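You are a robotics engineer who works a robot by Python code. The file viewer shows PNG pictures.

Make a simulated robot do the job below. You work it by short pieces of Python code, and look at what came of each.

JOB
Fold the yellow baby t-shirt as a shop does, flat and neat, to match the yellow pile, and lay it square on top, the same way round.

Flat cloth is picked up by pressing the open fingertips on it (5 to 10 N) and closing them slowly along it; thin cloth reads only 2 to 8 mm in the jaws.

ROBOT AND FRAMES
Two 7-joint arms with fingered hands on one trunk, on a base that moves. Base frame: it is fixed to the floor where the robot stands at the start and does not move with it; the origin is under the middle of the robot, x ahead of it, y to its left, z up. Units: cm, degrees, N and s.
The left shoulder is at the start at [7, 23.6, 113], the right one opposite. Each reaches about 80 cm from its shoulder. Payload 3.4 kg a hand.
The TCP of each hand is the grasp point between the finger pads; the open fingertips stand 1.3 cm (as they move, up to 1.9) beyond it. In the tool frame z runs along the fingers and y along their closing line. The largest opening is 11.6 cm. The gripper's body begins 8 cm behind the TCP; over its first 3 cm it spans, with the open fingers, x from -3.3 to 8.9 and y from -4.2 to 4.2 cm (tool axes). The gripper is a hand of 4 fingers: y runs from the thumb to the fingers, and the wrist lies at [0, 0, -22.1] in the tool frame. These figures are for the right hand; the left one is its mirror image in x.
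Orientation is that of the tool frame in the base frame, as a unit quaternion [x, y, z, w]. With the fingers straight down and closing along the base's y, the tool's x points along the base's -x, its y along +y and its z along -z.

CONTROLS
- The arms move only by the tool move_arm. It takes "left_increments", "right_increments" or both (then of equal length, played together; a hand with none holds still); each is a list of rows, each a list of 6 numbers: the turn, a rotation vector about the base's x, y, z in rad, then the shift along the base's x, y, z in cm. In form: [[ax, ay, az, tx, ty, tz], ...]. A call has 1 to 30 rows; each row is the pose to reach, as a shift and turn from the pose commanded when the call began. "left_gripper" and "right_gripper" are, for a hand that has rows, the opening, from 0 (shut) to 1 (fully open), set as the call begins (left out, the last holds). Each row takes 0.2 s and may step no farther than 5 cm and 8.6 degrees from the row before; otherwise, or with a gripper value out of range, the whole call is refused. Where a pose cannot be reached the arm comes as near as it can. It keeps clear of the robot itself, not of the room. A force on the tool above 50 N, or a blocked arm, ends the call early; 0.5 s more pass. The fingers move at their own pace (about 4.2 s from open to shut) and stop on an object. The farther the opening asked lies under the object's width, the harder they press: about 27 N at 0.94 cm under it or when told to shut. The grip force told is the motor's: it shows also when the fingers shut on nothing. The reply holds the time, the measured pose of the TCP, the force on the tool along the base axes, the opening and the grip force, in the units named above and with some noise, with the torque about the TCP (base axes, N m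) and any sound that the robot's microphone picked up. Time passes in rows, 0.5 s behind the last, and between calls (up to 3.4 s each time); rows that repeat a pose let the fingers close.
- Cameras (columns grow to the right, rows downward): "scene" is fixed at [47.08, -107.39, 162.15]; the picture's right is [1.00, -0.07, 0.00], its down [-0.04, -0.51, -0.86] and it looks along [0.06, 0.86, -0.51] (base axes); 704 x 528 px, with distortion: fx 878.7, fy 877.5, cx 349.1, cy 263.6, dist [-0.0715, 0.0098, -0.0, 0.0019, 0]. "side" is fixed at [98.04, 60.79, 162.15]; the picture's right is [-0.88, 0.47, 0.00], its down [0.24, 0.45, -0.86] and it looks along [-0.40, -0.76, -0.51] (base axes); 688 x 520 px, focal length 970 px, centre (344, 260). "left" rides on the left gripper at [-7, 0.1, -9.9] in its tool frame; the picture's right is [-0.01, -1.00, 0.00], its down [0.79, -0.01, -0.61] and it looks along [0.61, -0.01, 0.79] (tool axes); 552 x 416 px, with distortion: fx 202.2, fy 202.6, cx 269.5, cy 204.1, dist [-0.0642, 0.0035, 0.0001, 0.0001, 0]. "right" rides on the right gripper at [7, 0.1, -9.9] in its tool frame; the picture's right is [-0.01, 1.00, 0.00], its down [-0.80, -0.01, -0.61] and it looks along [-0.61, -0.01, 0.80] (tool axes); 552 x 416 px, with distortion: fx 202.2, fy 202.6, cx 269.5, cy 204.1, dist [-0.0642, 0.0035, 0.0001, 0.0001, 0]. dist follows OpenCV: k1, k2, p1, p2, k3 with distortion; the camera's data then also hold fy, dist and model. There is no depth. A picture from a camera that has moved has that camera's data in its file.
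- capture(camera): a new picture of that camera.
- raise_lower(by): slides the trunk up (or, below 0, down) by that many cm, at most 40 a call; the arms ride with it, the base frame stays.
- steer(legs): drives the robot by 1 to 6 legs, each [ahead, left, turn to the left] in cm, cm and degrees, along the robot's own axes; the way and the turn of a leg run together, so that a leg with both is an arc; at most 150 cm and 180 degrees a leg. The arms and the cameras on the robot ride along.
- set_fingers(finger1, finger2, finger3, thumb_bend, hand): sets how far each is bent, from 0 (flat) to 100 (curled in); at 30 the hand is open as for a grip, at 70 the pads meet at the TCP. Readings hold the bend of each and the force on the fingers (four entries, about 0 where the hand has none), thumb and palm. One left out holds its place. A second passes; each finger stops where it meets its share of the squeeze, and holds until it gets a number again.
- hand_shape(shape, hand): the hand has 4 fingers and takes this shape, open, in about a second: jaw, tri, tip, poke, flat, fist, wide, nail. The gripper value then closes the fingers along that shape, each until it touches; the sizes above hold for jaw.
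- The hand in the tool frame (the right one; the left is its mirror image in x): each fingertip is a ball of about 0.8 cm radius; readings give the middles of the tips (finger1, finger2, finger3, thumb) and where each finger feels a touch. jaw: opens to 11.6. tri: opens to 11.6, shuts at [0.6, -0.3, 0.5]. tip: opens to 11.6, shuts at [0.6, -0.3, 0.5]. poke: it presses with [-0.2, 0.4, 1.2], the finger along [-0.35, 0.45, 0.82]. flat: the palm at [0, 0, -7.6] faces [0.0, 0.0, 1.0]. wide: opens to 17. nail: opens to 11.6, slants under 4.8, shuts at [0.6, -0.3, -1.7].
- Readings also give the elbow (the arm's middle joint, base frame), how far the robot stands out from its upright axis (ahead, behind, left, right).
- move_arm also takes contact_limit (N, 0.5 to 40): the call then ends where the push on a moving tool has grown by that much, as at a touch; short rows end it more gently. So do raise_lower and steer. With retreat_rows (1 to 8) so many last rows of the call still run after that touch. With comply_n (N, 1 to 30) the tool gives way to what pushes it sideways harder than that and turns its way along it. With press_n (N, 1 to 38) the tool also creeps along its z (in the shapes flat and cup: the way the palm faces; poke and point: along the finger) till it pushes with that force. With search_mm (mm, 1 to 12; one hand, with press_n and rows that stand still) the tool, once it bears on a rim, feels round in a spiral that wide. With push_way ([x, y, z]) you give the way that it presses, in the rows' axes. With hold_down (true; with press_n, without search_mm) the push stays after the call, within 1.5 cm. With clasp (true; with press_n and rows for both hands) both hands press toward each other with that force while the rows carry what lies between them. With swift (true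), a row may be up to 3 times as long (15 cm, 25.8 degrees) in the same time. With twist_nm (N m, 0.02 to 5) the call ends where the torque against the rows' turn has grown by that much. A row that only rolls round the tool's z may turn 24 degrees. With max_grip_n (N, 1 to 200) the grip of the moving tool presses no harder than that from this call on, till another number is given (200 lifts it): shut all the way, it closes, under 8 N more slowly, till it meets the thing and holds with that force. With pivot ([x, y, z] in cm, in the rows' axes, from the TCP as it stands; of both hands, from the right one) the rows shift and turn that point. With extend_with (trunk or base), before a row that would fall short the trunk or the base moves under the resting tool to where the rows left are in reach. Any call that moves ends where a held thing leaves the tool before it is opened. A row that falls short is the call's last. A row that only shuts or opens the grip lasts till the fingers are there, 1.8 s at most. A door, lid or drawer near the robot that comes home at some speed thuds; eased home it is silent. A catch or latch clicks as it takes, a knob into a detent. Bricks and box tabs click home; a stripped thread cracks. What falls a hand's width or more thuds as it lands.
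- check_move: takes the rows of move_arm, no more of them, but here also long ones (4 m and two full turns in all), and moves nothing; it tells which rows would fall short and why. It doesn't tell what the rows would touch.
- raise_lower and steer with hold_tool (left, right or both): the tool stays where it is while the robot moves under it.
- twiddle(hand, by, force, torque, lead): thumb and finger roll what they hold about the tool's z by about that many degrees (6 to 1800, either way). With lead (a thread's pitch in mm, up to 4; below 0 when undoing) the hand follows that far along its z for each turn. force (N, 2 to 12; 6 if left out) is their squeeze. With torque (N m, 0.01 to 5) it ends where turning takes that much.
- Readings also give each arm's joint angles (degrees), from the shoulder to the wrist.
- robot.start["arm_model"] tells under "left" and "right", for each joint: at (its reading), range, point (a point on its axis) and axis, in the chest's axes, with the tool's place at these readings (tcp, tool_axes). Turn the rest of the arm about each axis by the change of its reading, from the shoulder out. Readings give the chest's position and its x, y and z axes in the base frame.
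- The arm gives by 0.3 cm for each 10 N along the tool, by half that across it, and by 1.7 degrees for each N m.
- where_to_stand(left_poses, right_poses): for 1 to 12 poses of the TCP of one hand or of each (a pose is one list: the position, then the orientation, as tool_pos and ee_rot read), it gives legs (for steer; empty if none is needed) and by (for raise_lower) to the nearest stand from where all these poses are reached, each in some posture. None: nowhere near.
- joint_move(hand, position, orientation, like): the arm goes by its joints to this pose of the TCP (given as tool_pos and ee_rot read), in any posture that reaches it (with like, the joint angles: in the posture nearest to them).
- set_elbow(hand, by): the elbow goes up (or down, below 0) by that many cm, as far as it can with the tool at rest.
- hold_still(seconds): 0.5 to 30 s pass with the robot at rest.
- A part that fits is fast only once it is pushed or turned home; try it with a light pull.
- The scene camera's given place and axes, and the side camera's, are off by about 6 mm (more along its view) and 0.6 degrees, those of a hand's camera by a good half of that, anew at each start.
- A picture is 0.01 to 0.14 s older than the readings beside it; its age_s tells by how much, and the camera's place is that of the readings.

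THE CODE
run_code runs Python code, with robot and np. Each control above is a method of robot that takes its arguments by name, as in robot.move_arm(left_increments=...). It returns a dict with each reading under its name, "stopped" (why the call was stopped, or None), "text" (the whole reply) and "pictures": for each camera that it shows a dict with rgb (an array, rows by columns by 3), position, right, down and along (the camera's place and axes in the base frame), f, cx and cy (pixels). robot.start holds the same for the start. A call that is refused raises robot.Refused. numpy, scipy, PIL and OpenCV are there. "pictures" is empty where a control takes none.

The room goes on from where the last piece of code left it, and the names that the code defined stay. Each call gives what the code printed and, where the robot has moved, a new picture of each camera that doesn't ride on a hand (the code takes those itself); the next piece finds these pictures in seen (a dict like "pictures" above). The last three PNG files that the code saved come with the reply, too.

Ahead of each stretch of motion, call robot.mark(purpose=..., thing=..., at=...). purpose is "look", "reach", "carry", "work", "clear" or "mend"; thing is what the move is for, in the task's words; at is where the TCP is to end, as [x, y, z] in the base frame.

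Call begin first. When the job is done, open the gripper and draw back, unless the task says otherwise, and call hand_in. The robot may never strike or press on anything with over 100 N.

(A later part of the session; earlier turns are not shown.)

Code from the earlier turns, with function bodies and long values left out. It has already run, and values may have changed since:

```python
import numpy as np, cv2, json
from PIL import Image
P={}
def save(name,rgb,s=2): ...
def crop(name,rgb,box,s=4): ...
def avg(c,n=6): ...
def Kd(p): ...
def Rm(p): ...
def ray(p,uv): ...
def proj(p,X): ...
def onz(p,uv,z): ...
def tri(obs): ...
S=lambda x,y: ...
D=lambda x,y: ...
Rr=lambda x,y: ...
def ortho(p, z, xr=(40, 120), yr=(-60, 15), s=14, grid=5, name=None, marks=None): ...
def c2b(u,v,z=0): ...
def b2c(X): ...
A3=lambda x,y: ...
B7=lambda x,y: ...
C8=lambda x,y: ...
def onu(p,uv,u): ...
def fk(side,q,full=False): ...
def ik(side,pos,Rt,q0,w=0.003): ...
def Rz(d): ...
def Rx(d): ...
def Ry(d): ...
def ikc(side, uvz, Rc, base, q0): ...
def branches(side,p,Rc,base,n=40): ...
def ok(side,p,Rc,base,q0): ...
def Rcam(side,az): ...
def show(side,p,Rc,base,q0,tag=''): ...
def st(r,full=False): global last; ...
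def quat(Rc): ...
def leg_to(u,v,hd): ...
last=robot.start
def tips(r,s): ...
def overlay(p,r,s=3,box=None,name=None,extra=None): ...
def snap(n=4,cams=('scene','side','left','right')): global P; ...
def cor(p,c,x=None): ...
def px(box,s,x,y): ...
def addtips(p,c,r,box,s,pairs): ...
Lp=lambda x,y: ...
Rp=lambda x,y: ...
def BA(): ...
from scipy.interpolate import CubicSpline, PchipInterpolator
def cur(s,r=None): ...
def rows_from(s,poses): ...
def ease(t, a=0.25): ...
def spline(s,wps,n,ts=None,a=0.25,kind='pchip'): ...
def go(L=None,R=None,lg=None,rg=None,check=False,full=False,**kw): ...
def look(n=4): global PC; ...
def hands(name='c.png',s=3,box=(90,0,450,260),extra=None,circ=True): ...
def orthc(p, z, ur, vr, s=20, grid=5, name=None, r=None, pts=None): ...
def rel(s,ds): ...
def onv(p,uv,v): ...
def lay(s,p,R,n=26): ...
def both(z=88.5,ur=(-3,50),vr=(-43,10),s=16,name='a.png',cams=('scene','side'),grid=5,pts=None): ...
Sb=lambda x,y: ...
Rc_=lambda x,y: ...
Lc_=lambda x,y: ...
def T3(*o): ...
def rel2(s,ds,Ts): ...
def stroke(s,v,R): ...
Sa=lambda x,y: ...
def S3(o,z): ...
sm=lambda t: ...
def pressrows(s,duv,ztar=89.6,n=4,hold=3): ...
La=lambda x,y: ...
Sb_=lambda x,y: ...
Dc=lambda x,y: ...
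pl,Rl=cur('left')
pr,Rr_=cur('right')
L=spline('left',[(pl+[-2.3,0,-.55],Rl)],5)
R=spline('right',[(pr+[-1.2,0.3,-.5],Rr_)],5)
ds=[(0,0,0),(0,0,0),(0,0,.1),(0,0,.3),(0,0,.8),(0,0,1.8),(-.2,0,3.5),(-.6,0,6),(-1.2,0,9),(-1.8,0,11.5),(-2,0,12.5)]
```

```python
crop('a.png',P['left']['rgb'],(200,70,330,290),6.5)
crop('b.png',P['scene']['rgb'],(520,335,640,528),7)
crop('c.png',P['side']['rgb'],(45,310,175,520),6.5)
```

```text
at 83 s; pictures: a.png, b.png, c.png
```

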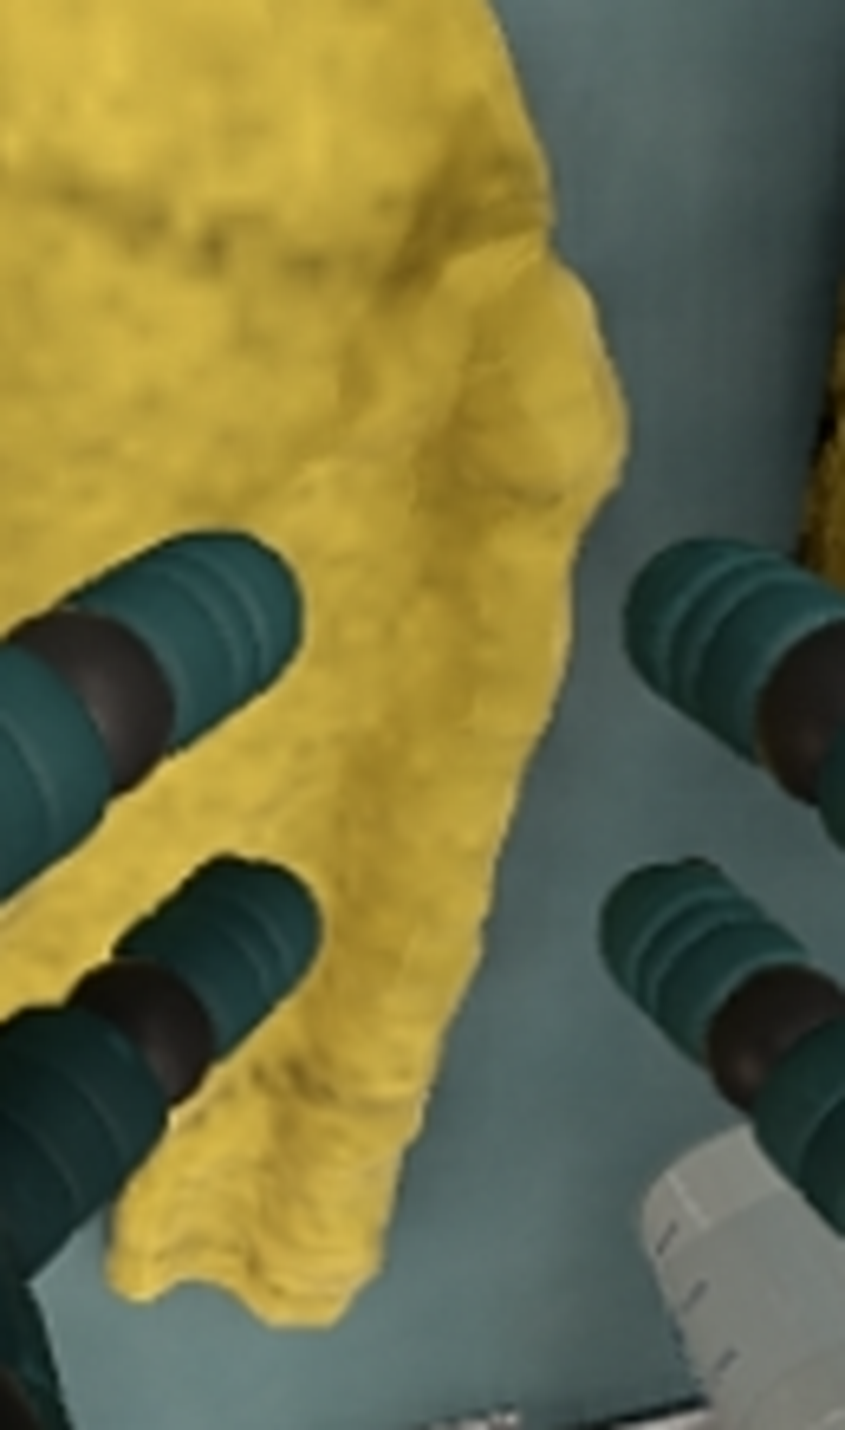

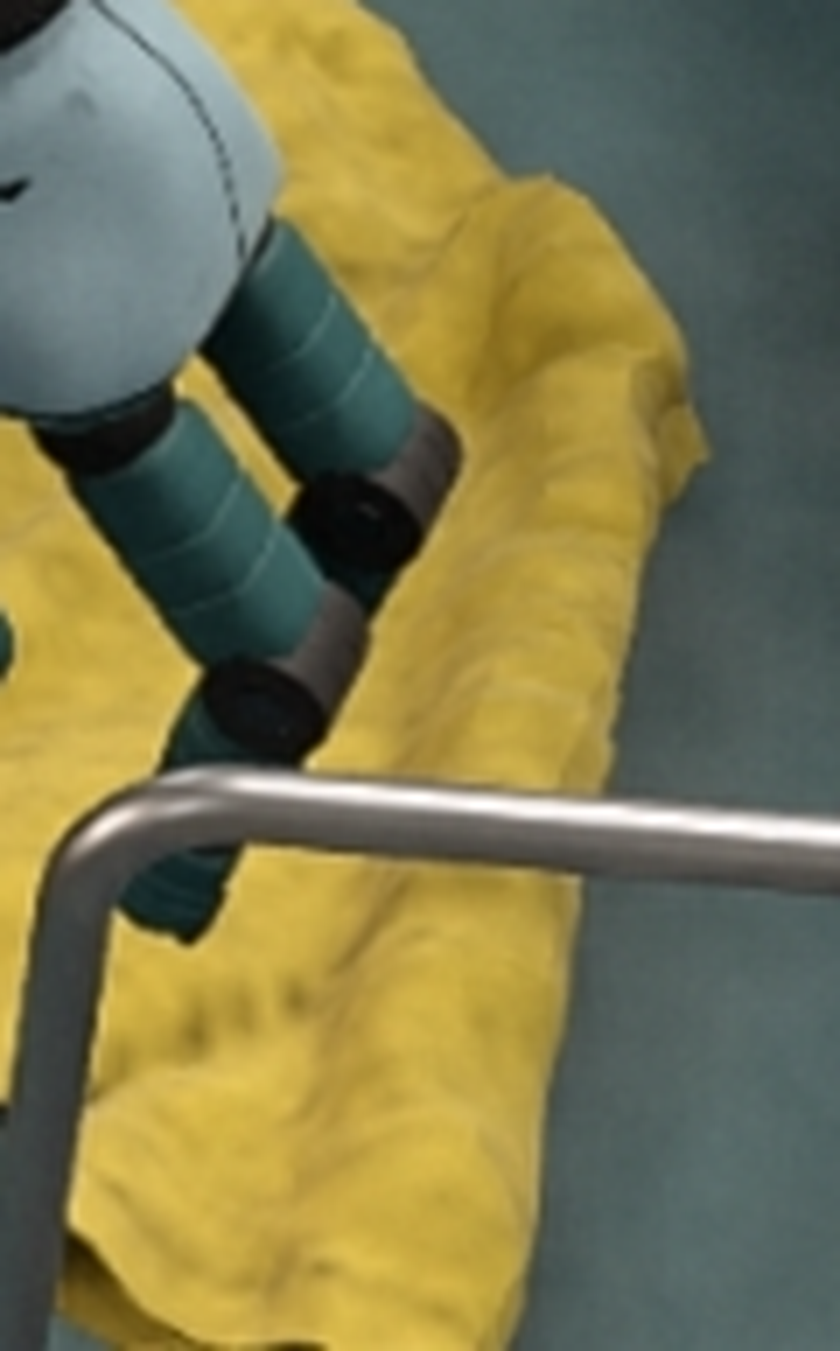

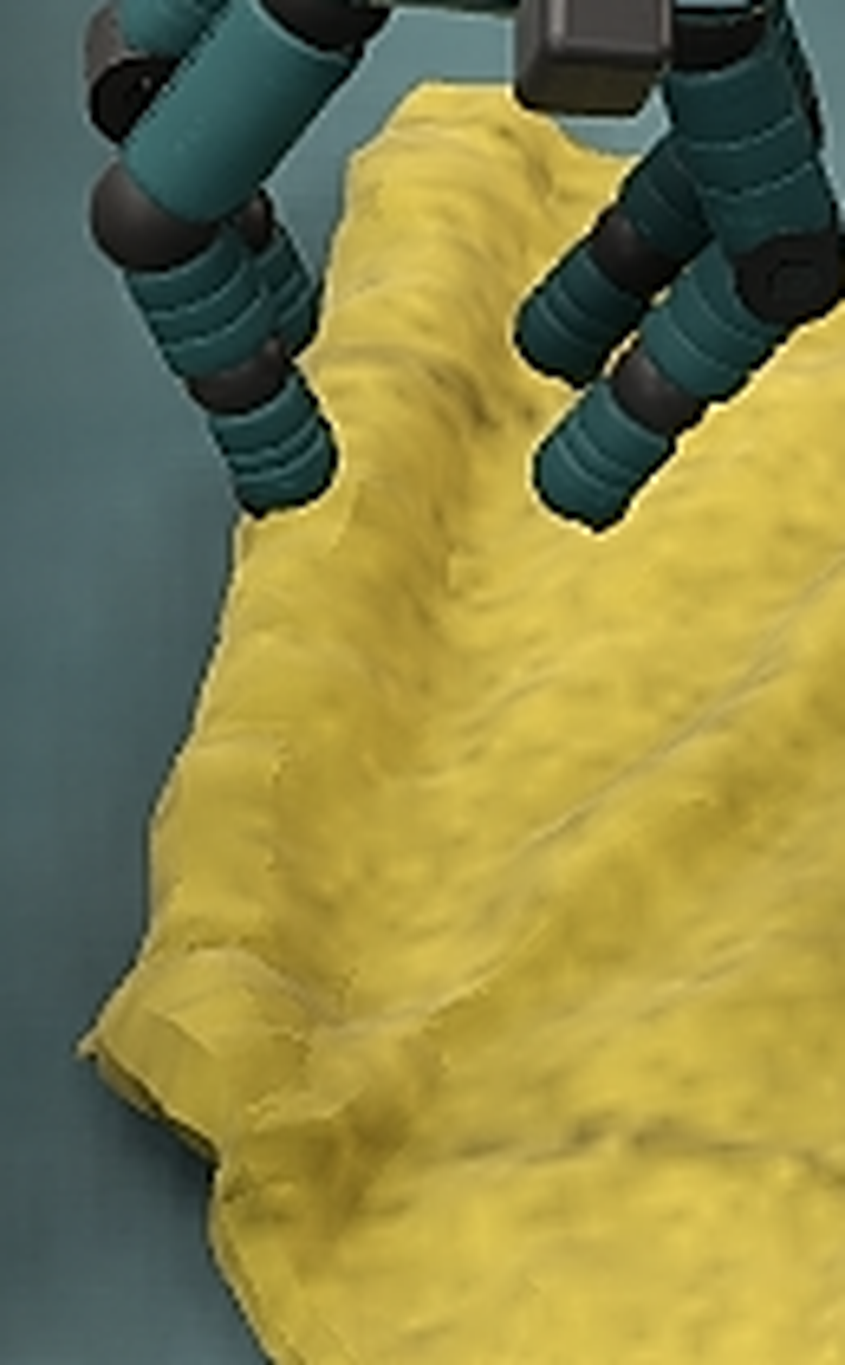

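```python
robot.mark(purpose='mend',thing='draw the t-shirt by its hem so the shoulders trail flat',at=c2b(4.9,-7.5,89.4).tolist())
RL=Rcam('left',90);RR=Rcam('right',90)
L=spline('left',[((16,-10.5,97),RL),((11.9,-10.2,90.6),RL)],10,ts=[0,.68,1])
R=spline('right',[((15,-31.5,97),RR),((12.0,-30,90.6),RR)],10,ts=[0,.68,1])
r=go(L,R,check=True)
if 'every row is in reach' in r['text']:
    go(L,R)
    n=13;tt=ease(np.arange(1,n+1)/n,.25)
    ds=[(0,0,-.5),(0,0,-.9),(0,0,-1.0),(0,0,-1.0),(0,0,-1.0)]+[(-7*t,2.4*t,-1.0) for t in tt]
    go(rel('left',ds),rel('right',ds),press_n=4)
    look(); hands(s=1.7,box=(0,0,552,416),circ=False); both()
```

```text
every row is in reach
left fingertips at the last pose, as now bent (base frame): [[59.3, -10.2, 90.2], [58.3, -13.9, 90.2], [62.8, -14.9, 90.2], [63.5, -11.3, 90.2]]
right fingertips at the last pose, as now bent (base frame): [[59.4, -30.5, 90.1], [58.5, -34.2, 90.1], [54.2, -33.3, 90.1], [54.9, -29.6, 90.1]]
t 85.5 stopped None
  left uvz [ 11.9  -10.12  90.61] zdir [ 0.  0. -1.] F [ 0.14 -0.17  0.1 ] w 3.01 grip 0.1 q [ 106.   30. -112.  120.  -85.   71.   86.] elb [  7.  18. 122.]
  right uvz [ 11.92 -29.95  90.67] zdir [ 0.  0. -1.] F [-0.11 -0.43  0.3 ] w 2.86 grip 0.1 q [  99.   48. -106.  127.  -91.   79. -101.] elb [  3. -58. 119.]
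  base [-24.49 -16.87] 0.0 chest z 116.5
  >> ["left joints allow a turn about the tool's z of: [250.0, -90.0]", "right joints allow a turn about the tool's z of: [270.0, -70.0]"]
t 89.7 stopped None
  left uvz [ 4.94 -7.79 89.55] zdir [ 0. -0. -1.] F [ 1.36 -0.11  3.5 ] w 3.01 grip 0.0 q [ 107.   36. -115.  136.  -91.   70.   97.] elb [  5.  21. 122.]
  right uvz [  4.95 -27.55  89.55] zdir [ 0.  0. -1.] F [ 1.19 -0.76  2.9 ] w 2.99 grip 0.0 q [  96.   44. -107.  138.  -96.   78.  -86.] elb [  4. -57. 118.]
  base [-24.49 -16.87] 0.0 chest z 116.49
  >> ["left joints allow a turn about the tool's z of: [260.0, -70.0]", "right joints allow a turn about the tool's z of: [260.0, -80.0]"]
at 90 s; pictures: scene, side, c.png, a.png
```

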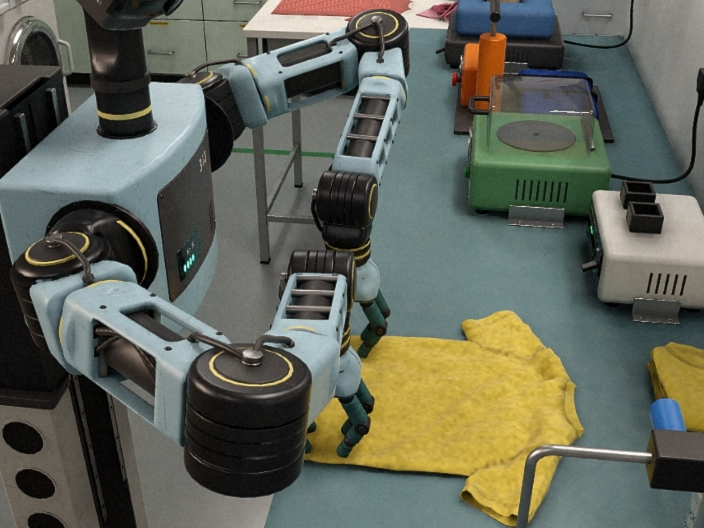

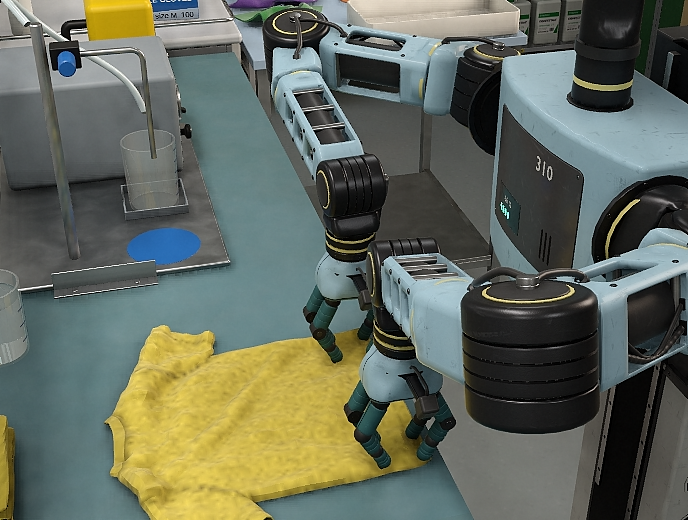

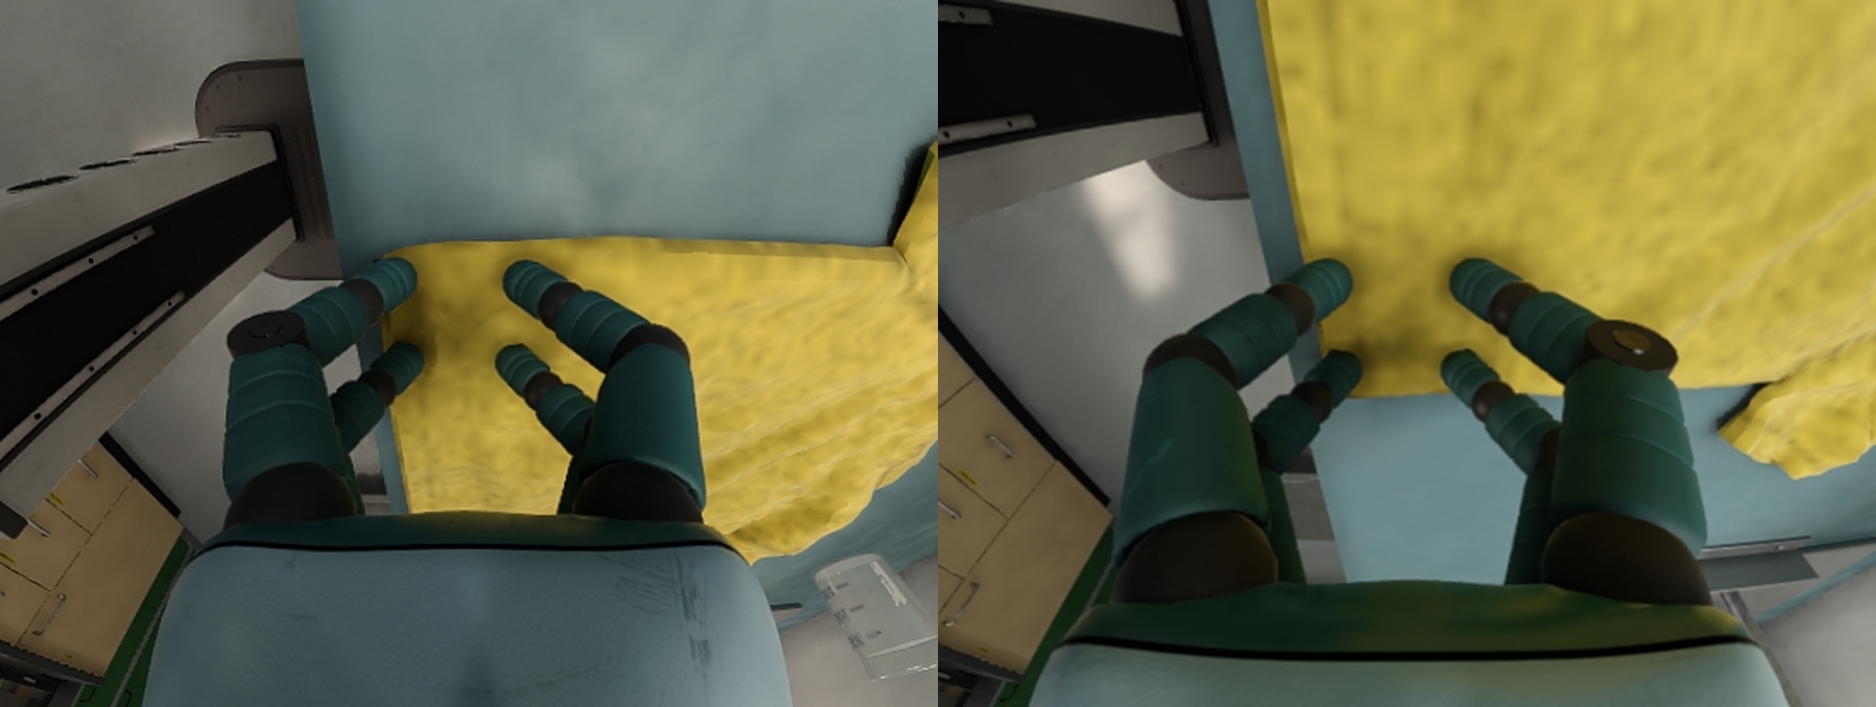

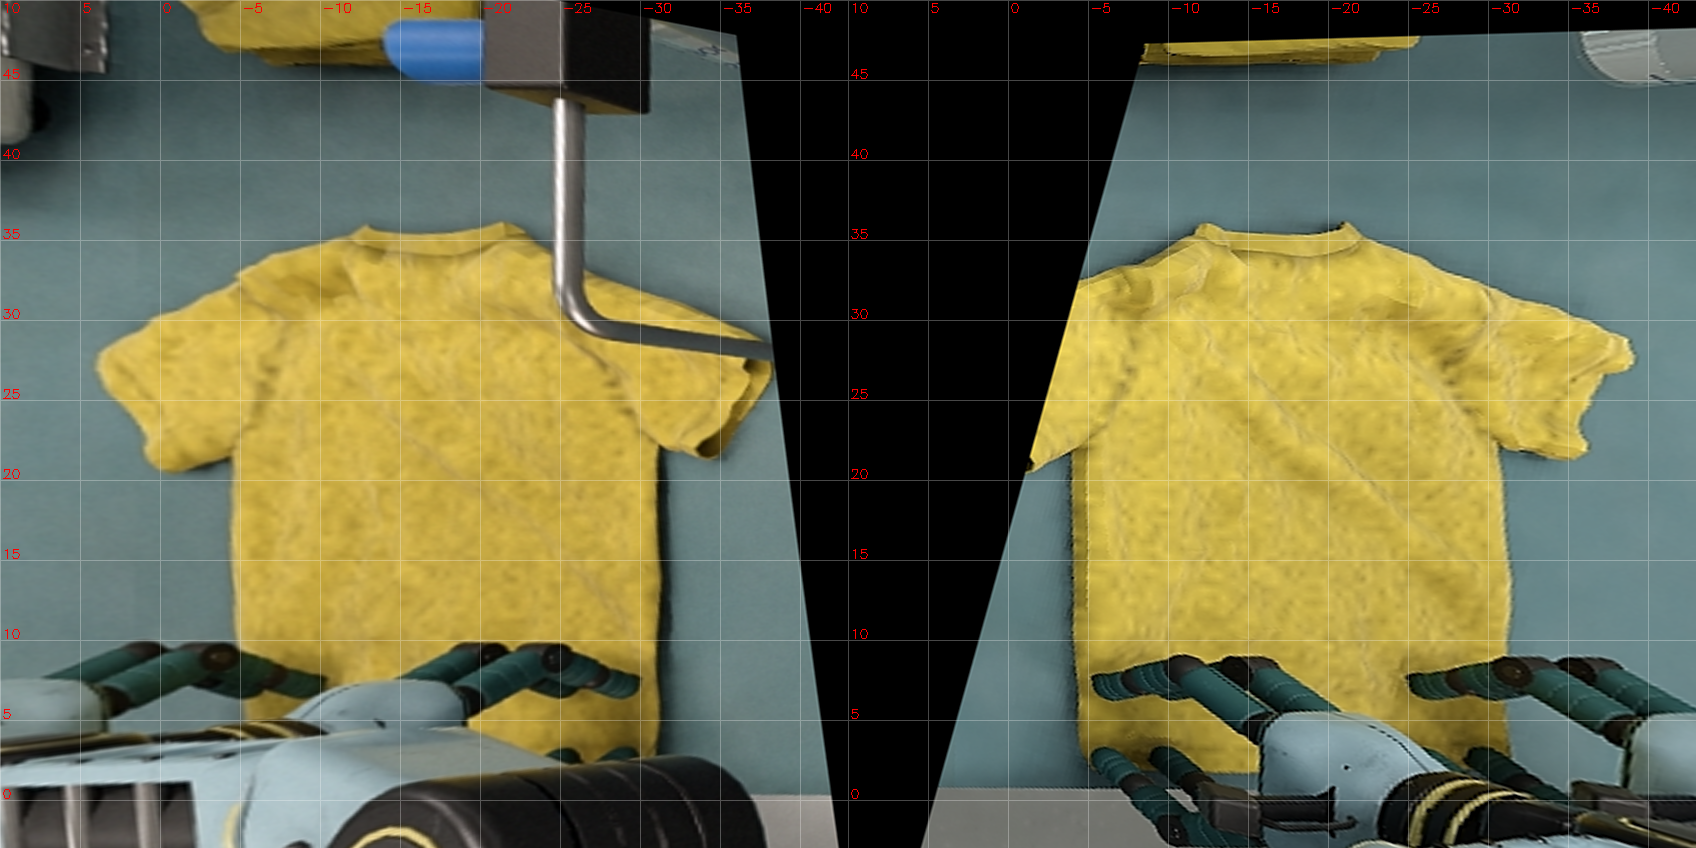

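```python
def frame(side,p,f):
    # p: direction to the camera (along the line of the finger pairs), f: way the fingers point
    p=np.array(p,float);p/=np.linalg.norm(p);f=np.array(f,float);f-=p*(p@f);f/=np.linalg.norm(f)
    x=p if side=='right' else -p
    return np.array([x,np.cross(f,x),f]).T
print(np.allclose(frame('right',(1,0,0),(0,0,-1)),Rcam('right',0)),np.allclose(frame('left',(0,1,0),(0,0,-1)),Rcam('left',90)))
bs=(-24.49,-16.87,0,116.5)
qa=np.array(last['left_joint angles']);qb=np.array(last['right_joint angles'])
qa=show('left',(4.6,-29.3,89.4),Rcam('left',0),bs,qa,'pick');qb=show('right',(26,-35,89.4),Rcam('right',-27),bs,qb,'pick')
for tl in (35,45,50):
    t=np.radians(tl)
    show('left',(4.6,-21.4,91),frame('left',(1,0,0),(0,-np.sin(t),-np.cos(t))),bs,qa,'end%d'%tl)
    show('right',(26,-16.3,91.2),frame('right',(.89,.45,0),(.45*np.sin(t),-.89*np.sin(t),-np.cos(t))),bs,qb,'end%d'%tl)
both(z=88.8,ur=(17,39),vr=(-42,-8),s=26,grid=2)
crop('b.png',P['side']['rgb'],(90,310,300,520),6)
```

```text
True True
pick left [  4.6 -29.3  89.4] [  97.   -9. -103.   96.  -85.   75.   14.] err 0.0 elbow [  9.  -0. 119.]
pick right [ 26.  -35.   89.4] [  94.   41. -104.   92.  -87.   78.  -13.] err 0.0 elbow [  5. -56. 118.]
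end35 left [  4.6 -21.4  91. ] [  88.   37. -105.  133. -108.   45.   10.] err 0.0 elbow [  6.  21. 115.]
end35 right [ 26.  -16.3  91.2] [  96.  -13. -113.   62.  -97.   97.  -43.] err 0.0 elbow [  8. -32. 118.]
end45 left [  4.6 -21.4  91. ] [  83.   44. -105.  135. -112.   35.    5.] err 0.0 elbow [  3.  24. 113.]
end45 right [ 26.  -16.3  91.2] [  94.  -20. -118.   56. -100.  101.  -43.] err 0.0 elbow [  7. -28. 117.]
end50 left [  4.6 -21.4  91. ] [  80.   47. -106.  135. -113.   29.    2.] err 0.0 elbow [  2.  25. 112.]
end50 right [ 26.  -16.3  91.2] [  89.  -22. -115.   52. -110.  107.  -44.] err 0.01 elbow [  7. -28. 115.]
at 90 s; pictures: a.png, b.png
```

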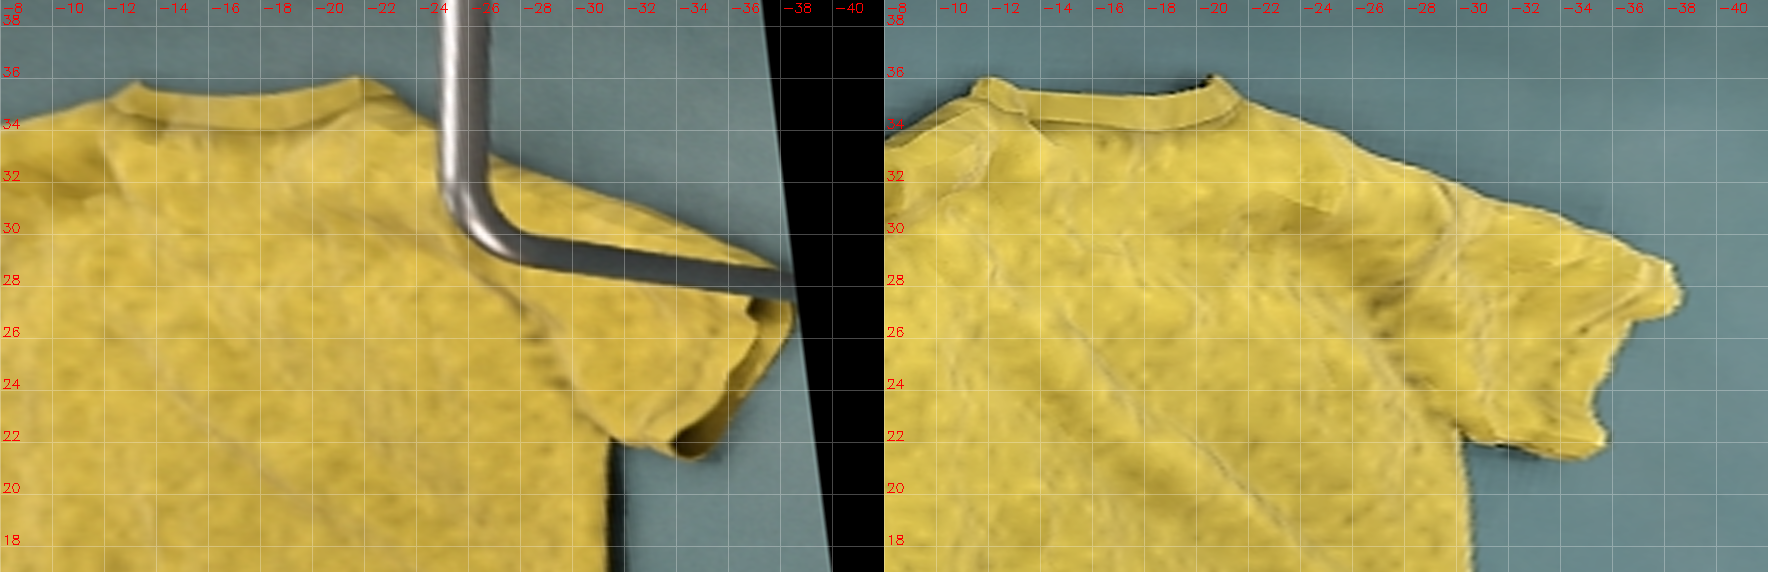

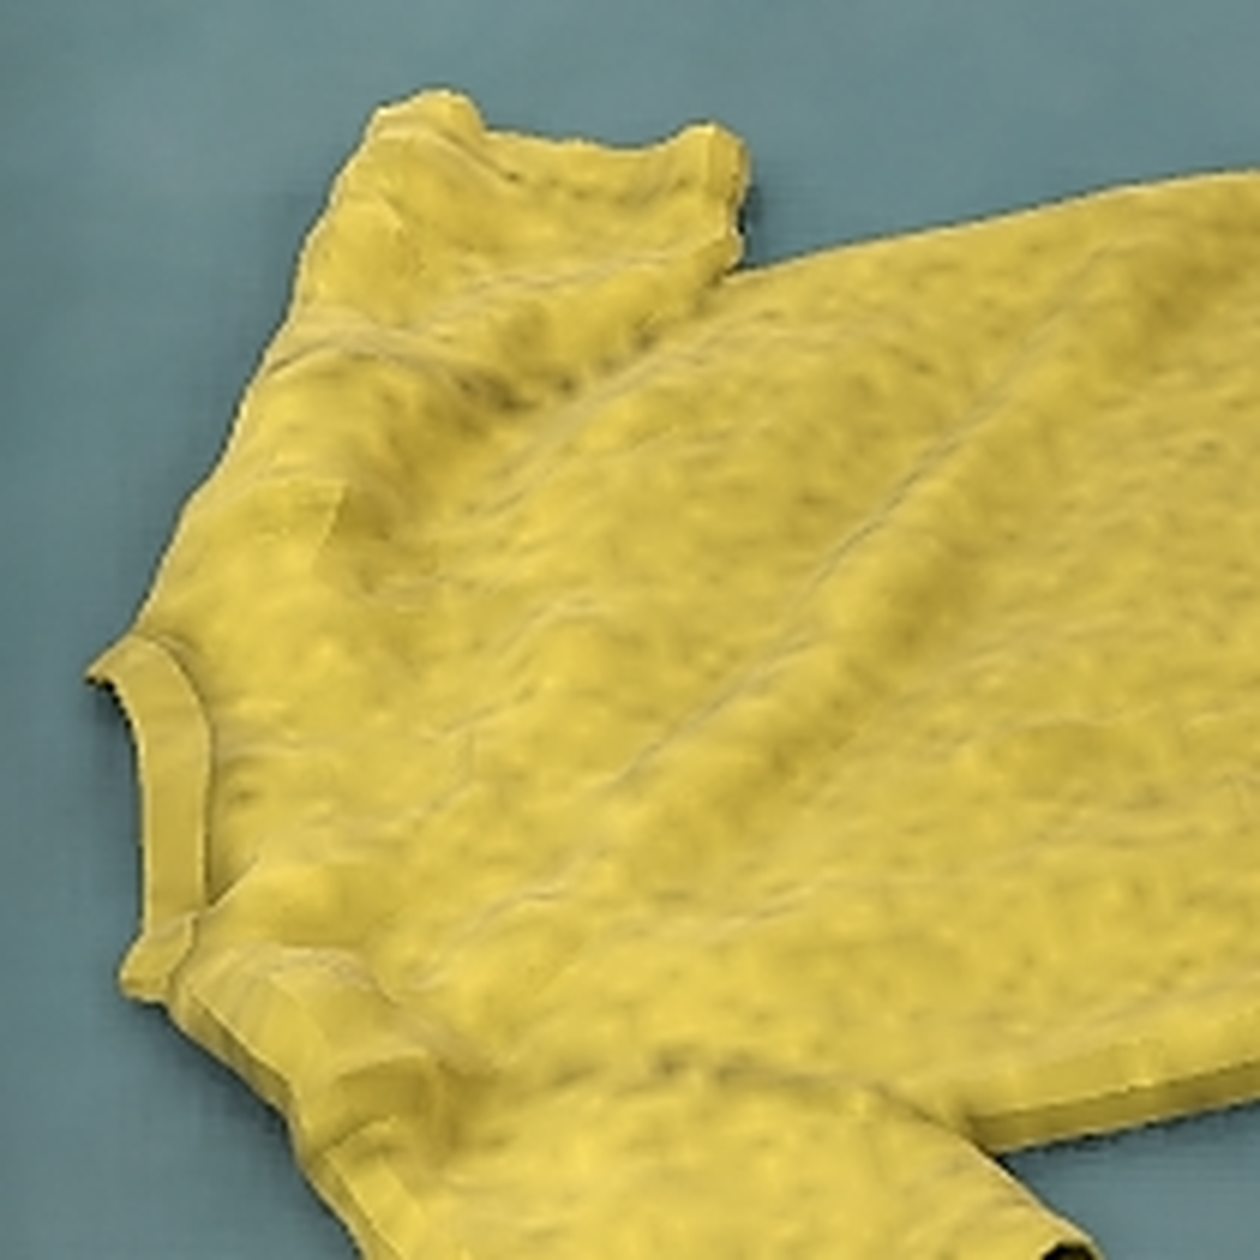

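```python
robot.mark(purpose='reach',thing='right cuff and right hem corner of the t-shirt',at=c2b(26,-35.1,89.4).tolist())
pl,Rl=cur('left');pr,Rr_=cur('right')
n=20;L=[];R=[]
fl=PchipInterpolator([0,.14,.36,.82,1],[pl,pl+[.2,0,3.5],(6,-11,96),(5,-28.5,95.5),(4.6,-29.6,92.0)])
fr=PchipInterpolator([0,.14,.5,.82,1],[pr,pr+[.3,0,3.5],(19,-33,97),(25.6,-35,95.5),(26,-35.1,92.6)])
for t in ease(np.arange(1,n+1)/n,.12):
    L.append((fl(t),Rcam('left',90-90*float(ease(np.clip((t-.12)/.78,0,1),.15)))))
    R.append((fr(t),Rcam('right',90-120*float(ease(np.clip((t-.08)/.86,0,1),.1)))))
try:
    rr=np.array(rows_from('right',R));print(np.degrees(np.abs(np.diff(rr[:,2]))).max())
    r=go(L,R,check=True)
except robot.Refused as e: print(e)
```

```text
8.8090144941799
every row is in reach
left fingertips at the last pose, as now bent (base frame): [[52.0, -28.1, 91.3], [48.3, -27.2, 91.3], [47.3, -31.7, 91.4], [50.9, -32.4, 91.4]]
right fingertips at the last pose, as now bent (base frame): [[69.2, -42.9, 92.0], [66.4, -40.4, 92.0], [69.5, -37.0, 92.0], [72.3, -39.4, 92.0]]
at 90 s; pictures: scene, side
```

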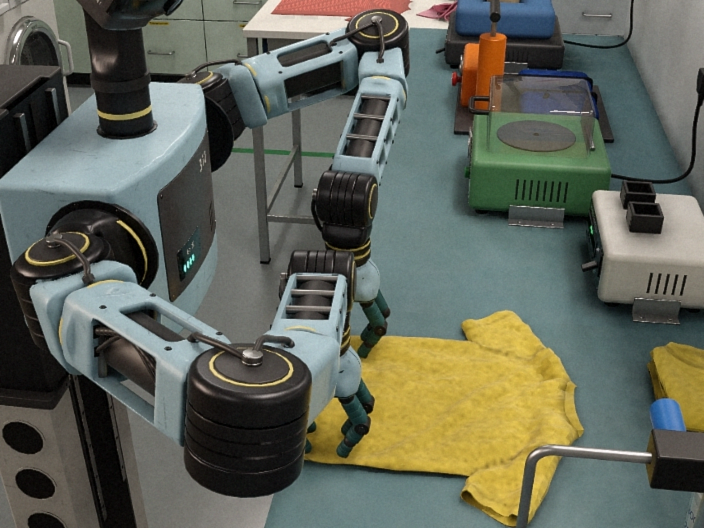

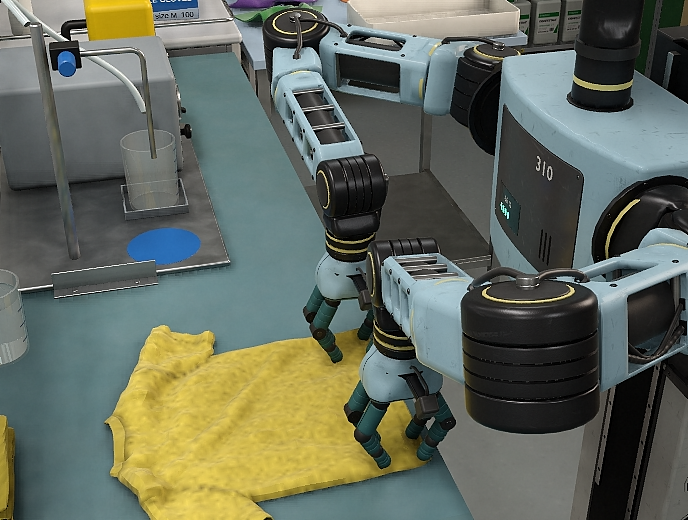

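```python
n=22;L=[];R=[]
for t in ease(np.arange(1,n+1)/n,.12):
    L.append((fl(t),Rcam('left',90-90*float(ease(np.clip((t-.12)/.78,0,1),.15)))))
    R.append((fr(t),Rcam('right',90-120*float(ease(np.clip((t-.08)/.86,0,1),.1)))))
go(L,R,lg=0.25,rg=0.25)
look()
Image.fromarray(np.hstack([orthc(PC['left'],88.5,(-1,13),(-37,-23),55,2,r=last),orthc(PC['right'],88.4,(19,33),(-42,-28),55,2,r=last)])).save('a.png')
```

```text
t 94.8 stopped None
  left uvz [  4.52 -29.63  91.81] zdir [-0.  0. -1.] F [0.37 0.18 0.3 ] w 2.99 grip 0.0 q [ 100.   -9. -100.   97.  -82.   77.   14.] elb [  9.  -0. 120.]
  right uvz [ 25.95 -35.17  92.45] zdir [-0.01  0.   -1.  ] F [-0.38 -0.6   0.1 ] w 2.9 grip 0.0 q [  99.   42. -104.   94.  -84.   81.  -10.] elb [  4. -56. 119.]
  base [-24.49 -16.87] 0.0 chest z 116.46
  >> ["left joints allow a turn about the tool's z of: [180.0, -160.0]", "right joints allow a turn about the tool's z of: [180.0, -160.0]"]
at 95 s; pictures: scene, side, a.png
```

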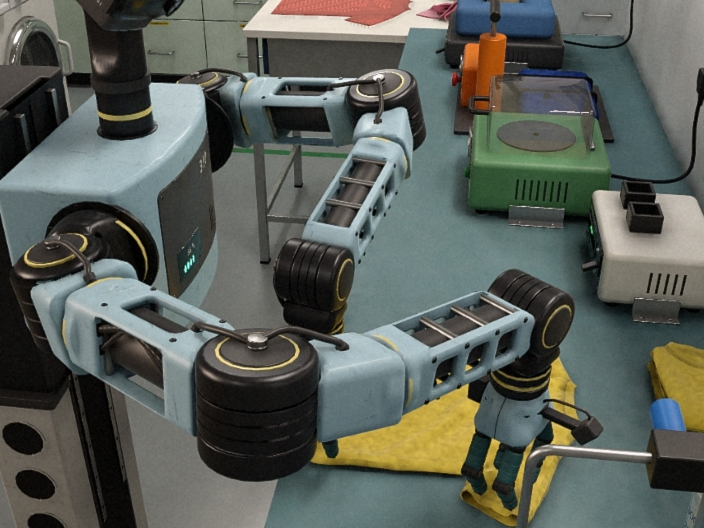

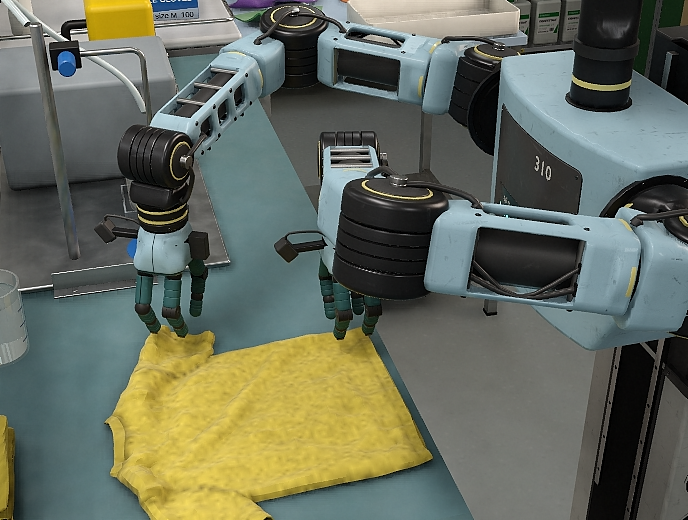

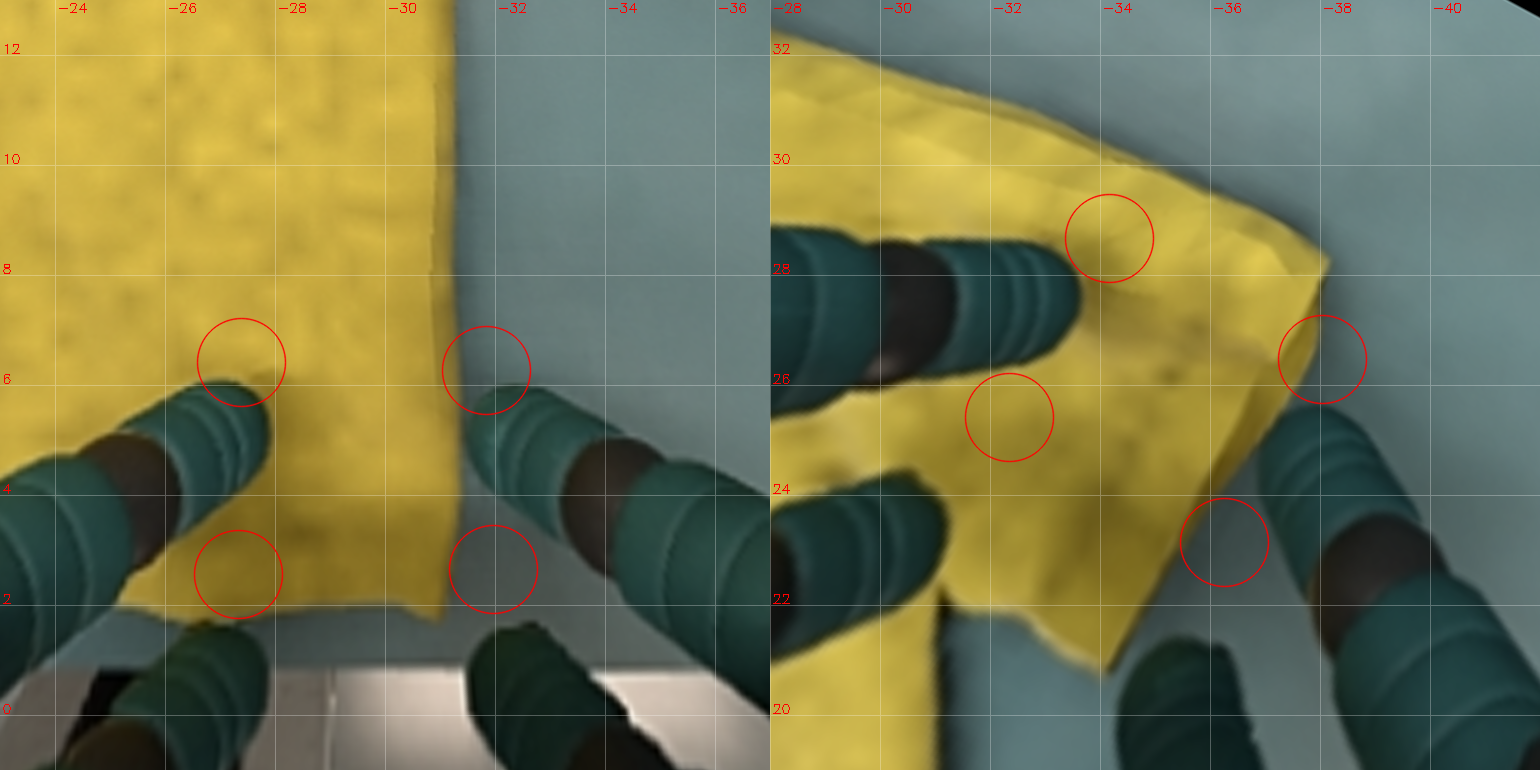

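```python
go(pressrows('left',(.5,0),89.9),pressrows('right',(-.3,-.05),89.9),press_n=6,max_grip_n=10)
if min(last['left_force'][2],last['right_force'][2])>3:
    z0=[(0,0,0)]*3
    go(rel('left',z0),rel('right',z0),lg=0,rg=0,press_n=6,full=True)
look(); hands(s=2.6,circ=False); both()
```

```text
t 96.9 stopped None
  left uvz [  5.   -29.6   89.46] zdir [-0.    0.01 -1.  ] F [-0.39 -0.09  6.7 ] w 3.02 grip 0.1 q [  97.  -10. -103.   95.  -84.   75.   13.] elb [  9.  -0. 119.]
  right uvz [ 25.69 -35.18  89.42] zdir [ 0.    0.01 -1.  ] F [ 0.5 -0.4  7.3] w 2.81 grip 0.0 q [  96.   42. -106.   94.  -87.   78.   -9.] elb [  4. -56. 118.]
  base [-24.5  -16.87] 0.0 chest z 116.46
  >> ["left joints allow a turn about the tool's z of: [180.0, -160.0]", "right joints allow a turn about the tool's z of: [180.0, -160.0]"]
t 99.3 stopped None
  left uvz [  5.02 -29.63  89.54] zdir [-0.  0. -1.] F [-0.23  0.56  5.7 ] w 0.0 grip 9.5 q [  97.  -10. -103.   95.  -84.   75.   13.] elb [  9.  -0. 119.]
     tips [[-1.93, 1.04, 0.49], [1.88, 0.99, 0.48], [1.87, -0.61, 0.47], [-1.78, -0.58, 0.67]] ff [0.0, 0.1, 0.1, 0.0, 0.0, 0.1] bend [68.0, 69.0, 71.0, 70.0]
  right uvz [ 25.74 -35.18  89.46] zdir [ 0.  0. -1.] F [0.66 0.25 5.9 ] w 0.0 grip 9.5 q [  96.   42. -106.   94.  -87.   78.   -9.] elb [  5. -56. 118.]
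     tips [[1.92, 0.9, 0.54], [-1.89, 0.57, 0.5], [-1.86, -1.21, 0.53], [1.84, -0.69, 0.53]] ff [0.0, 0.0, 0.0, 0.0, 0.0, 0.0] bend [69.0, 71.0, 67.0, 70.0]
  base [-24.49 -16.87] 0.0 chest z 116.46
  >> ["left joints allow a turn about the tool's z of: [180.0, -160.0]", "right joints allow a turn about the tool's z of: [180.0, -160.0]"]
at 99 s; pictures: scene, side, c.png, a.png
```

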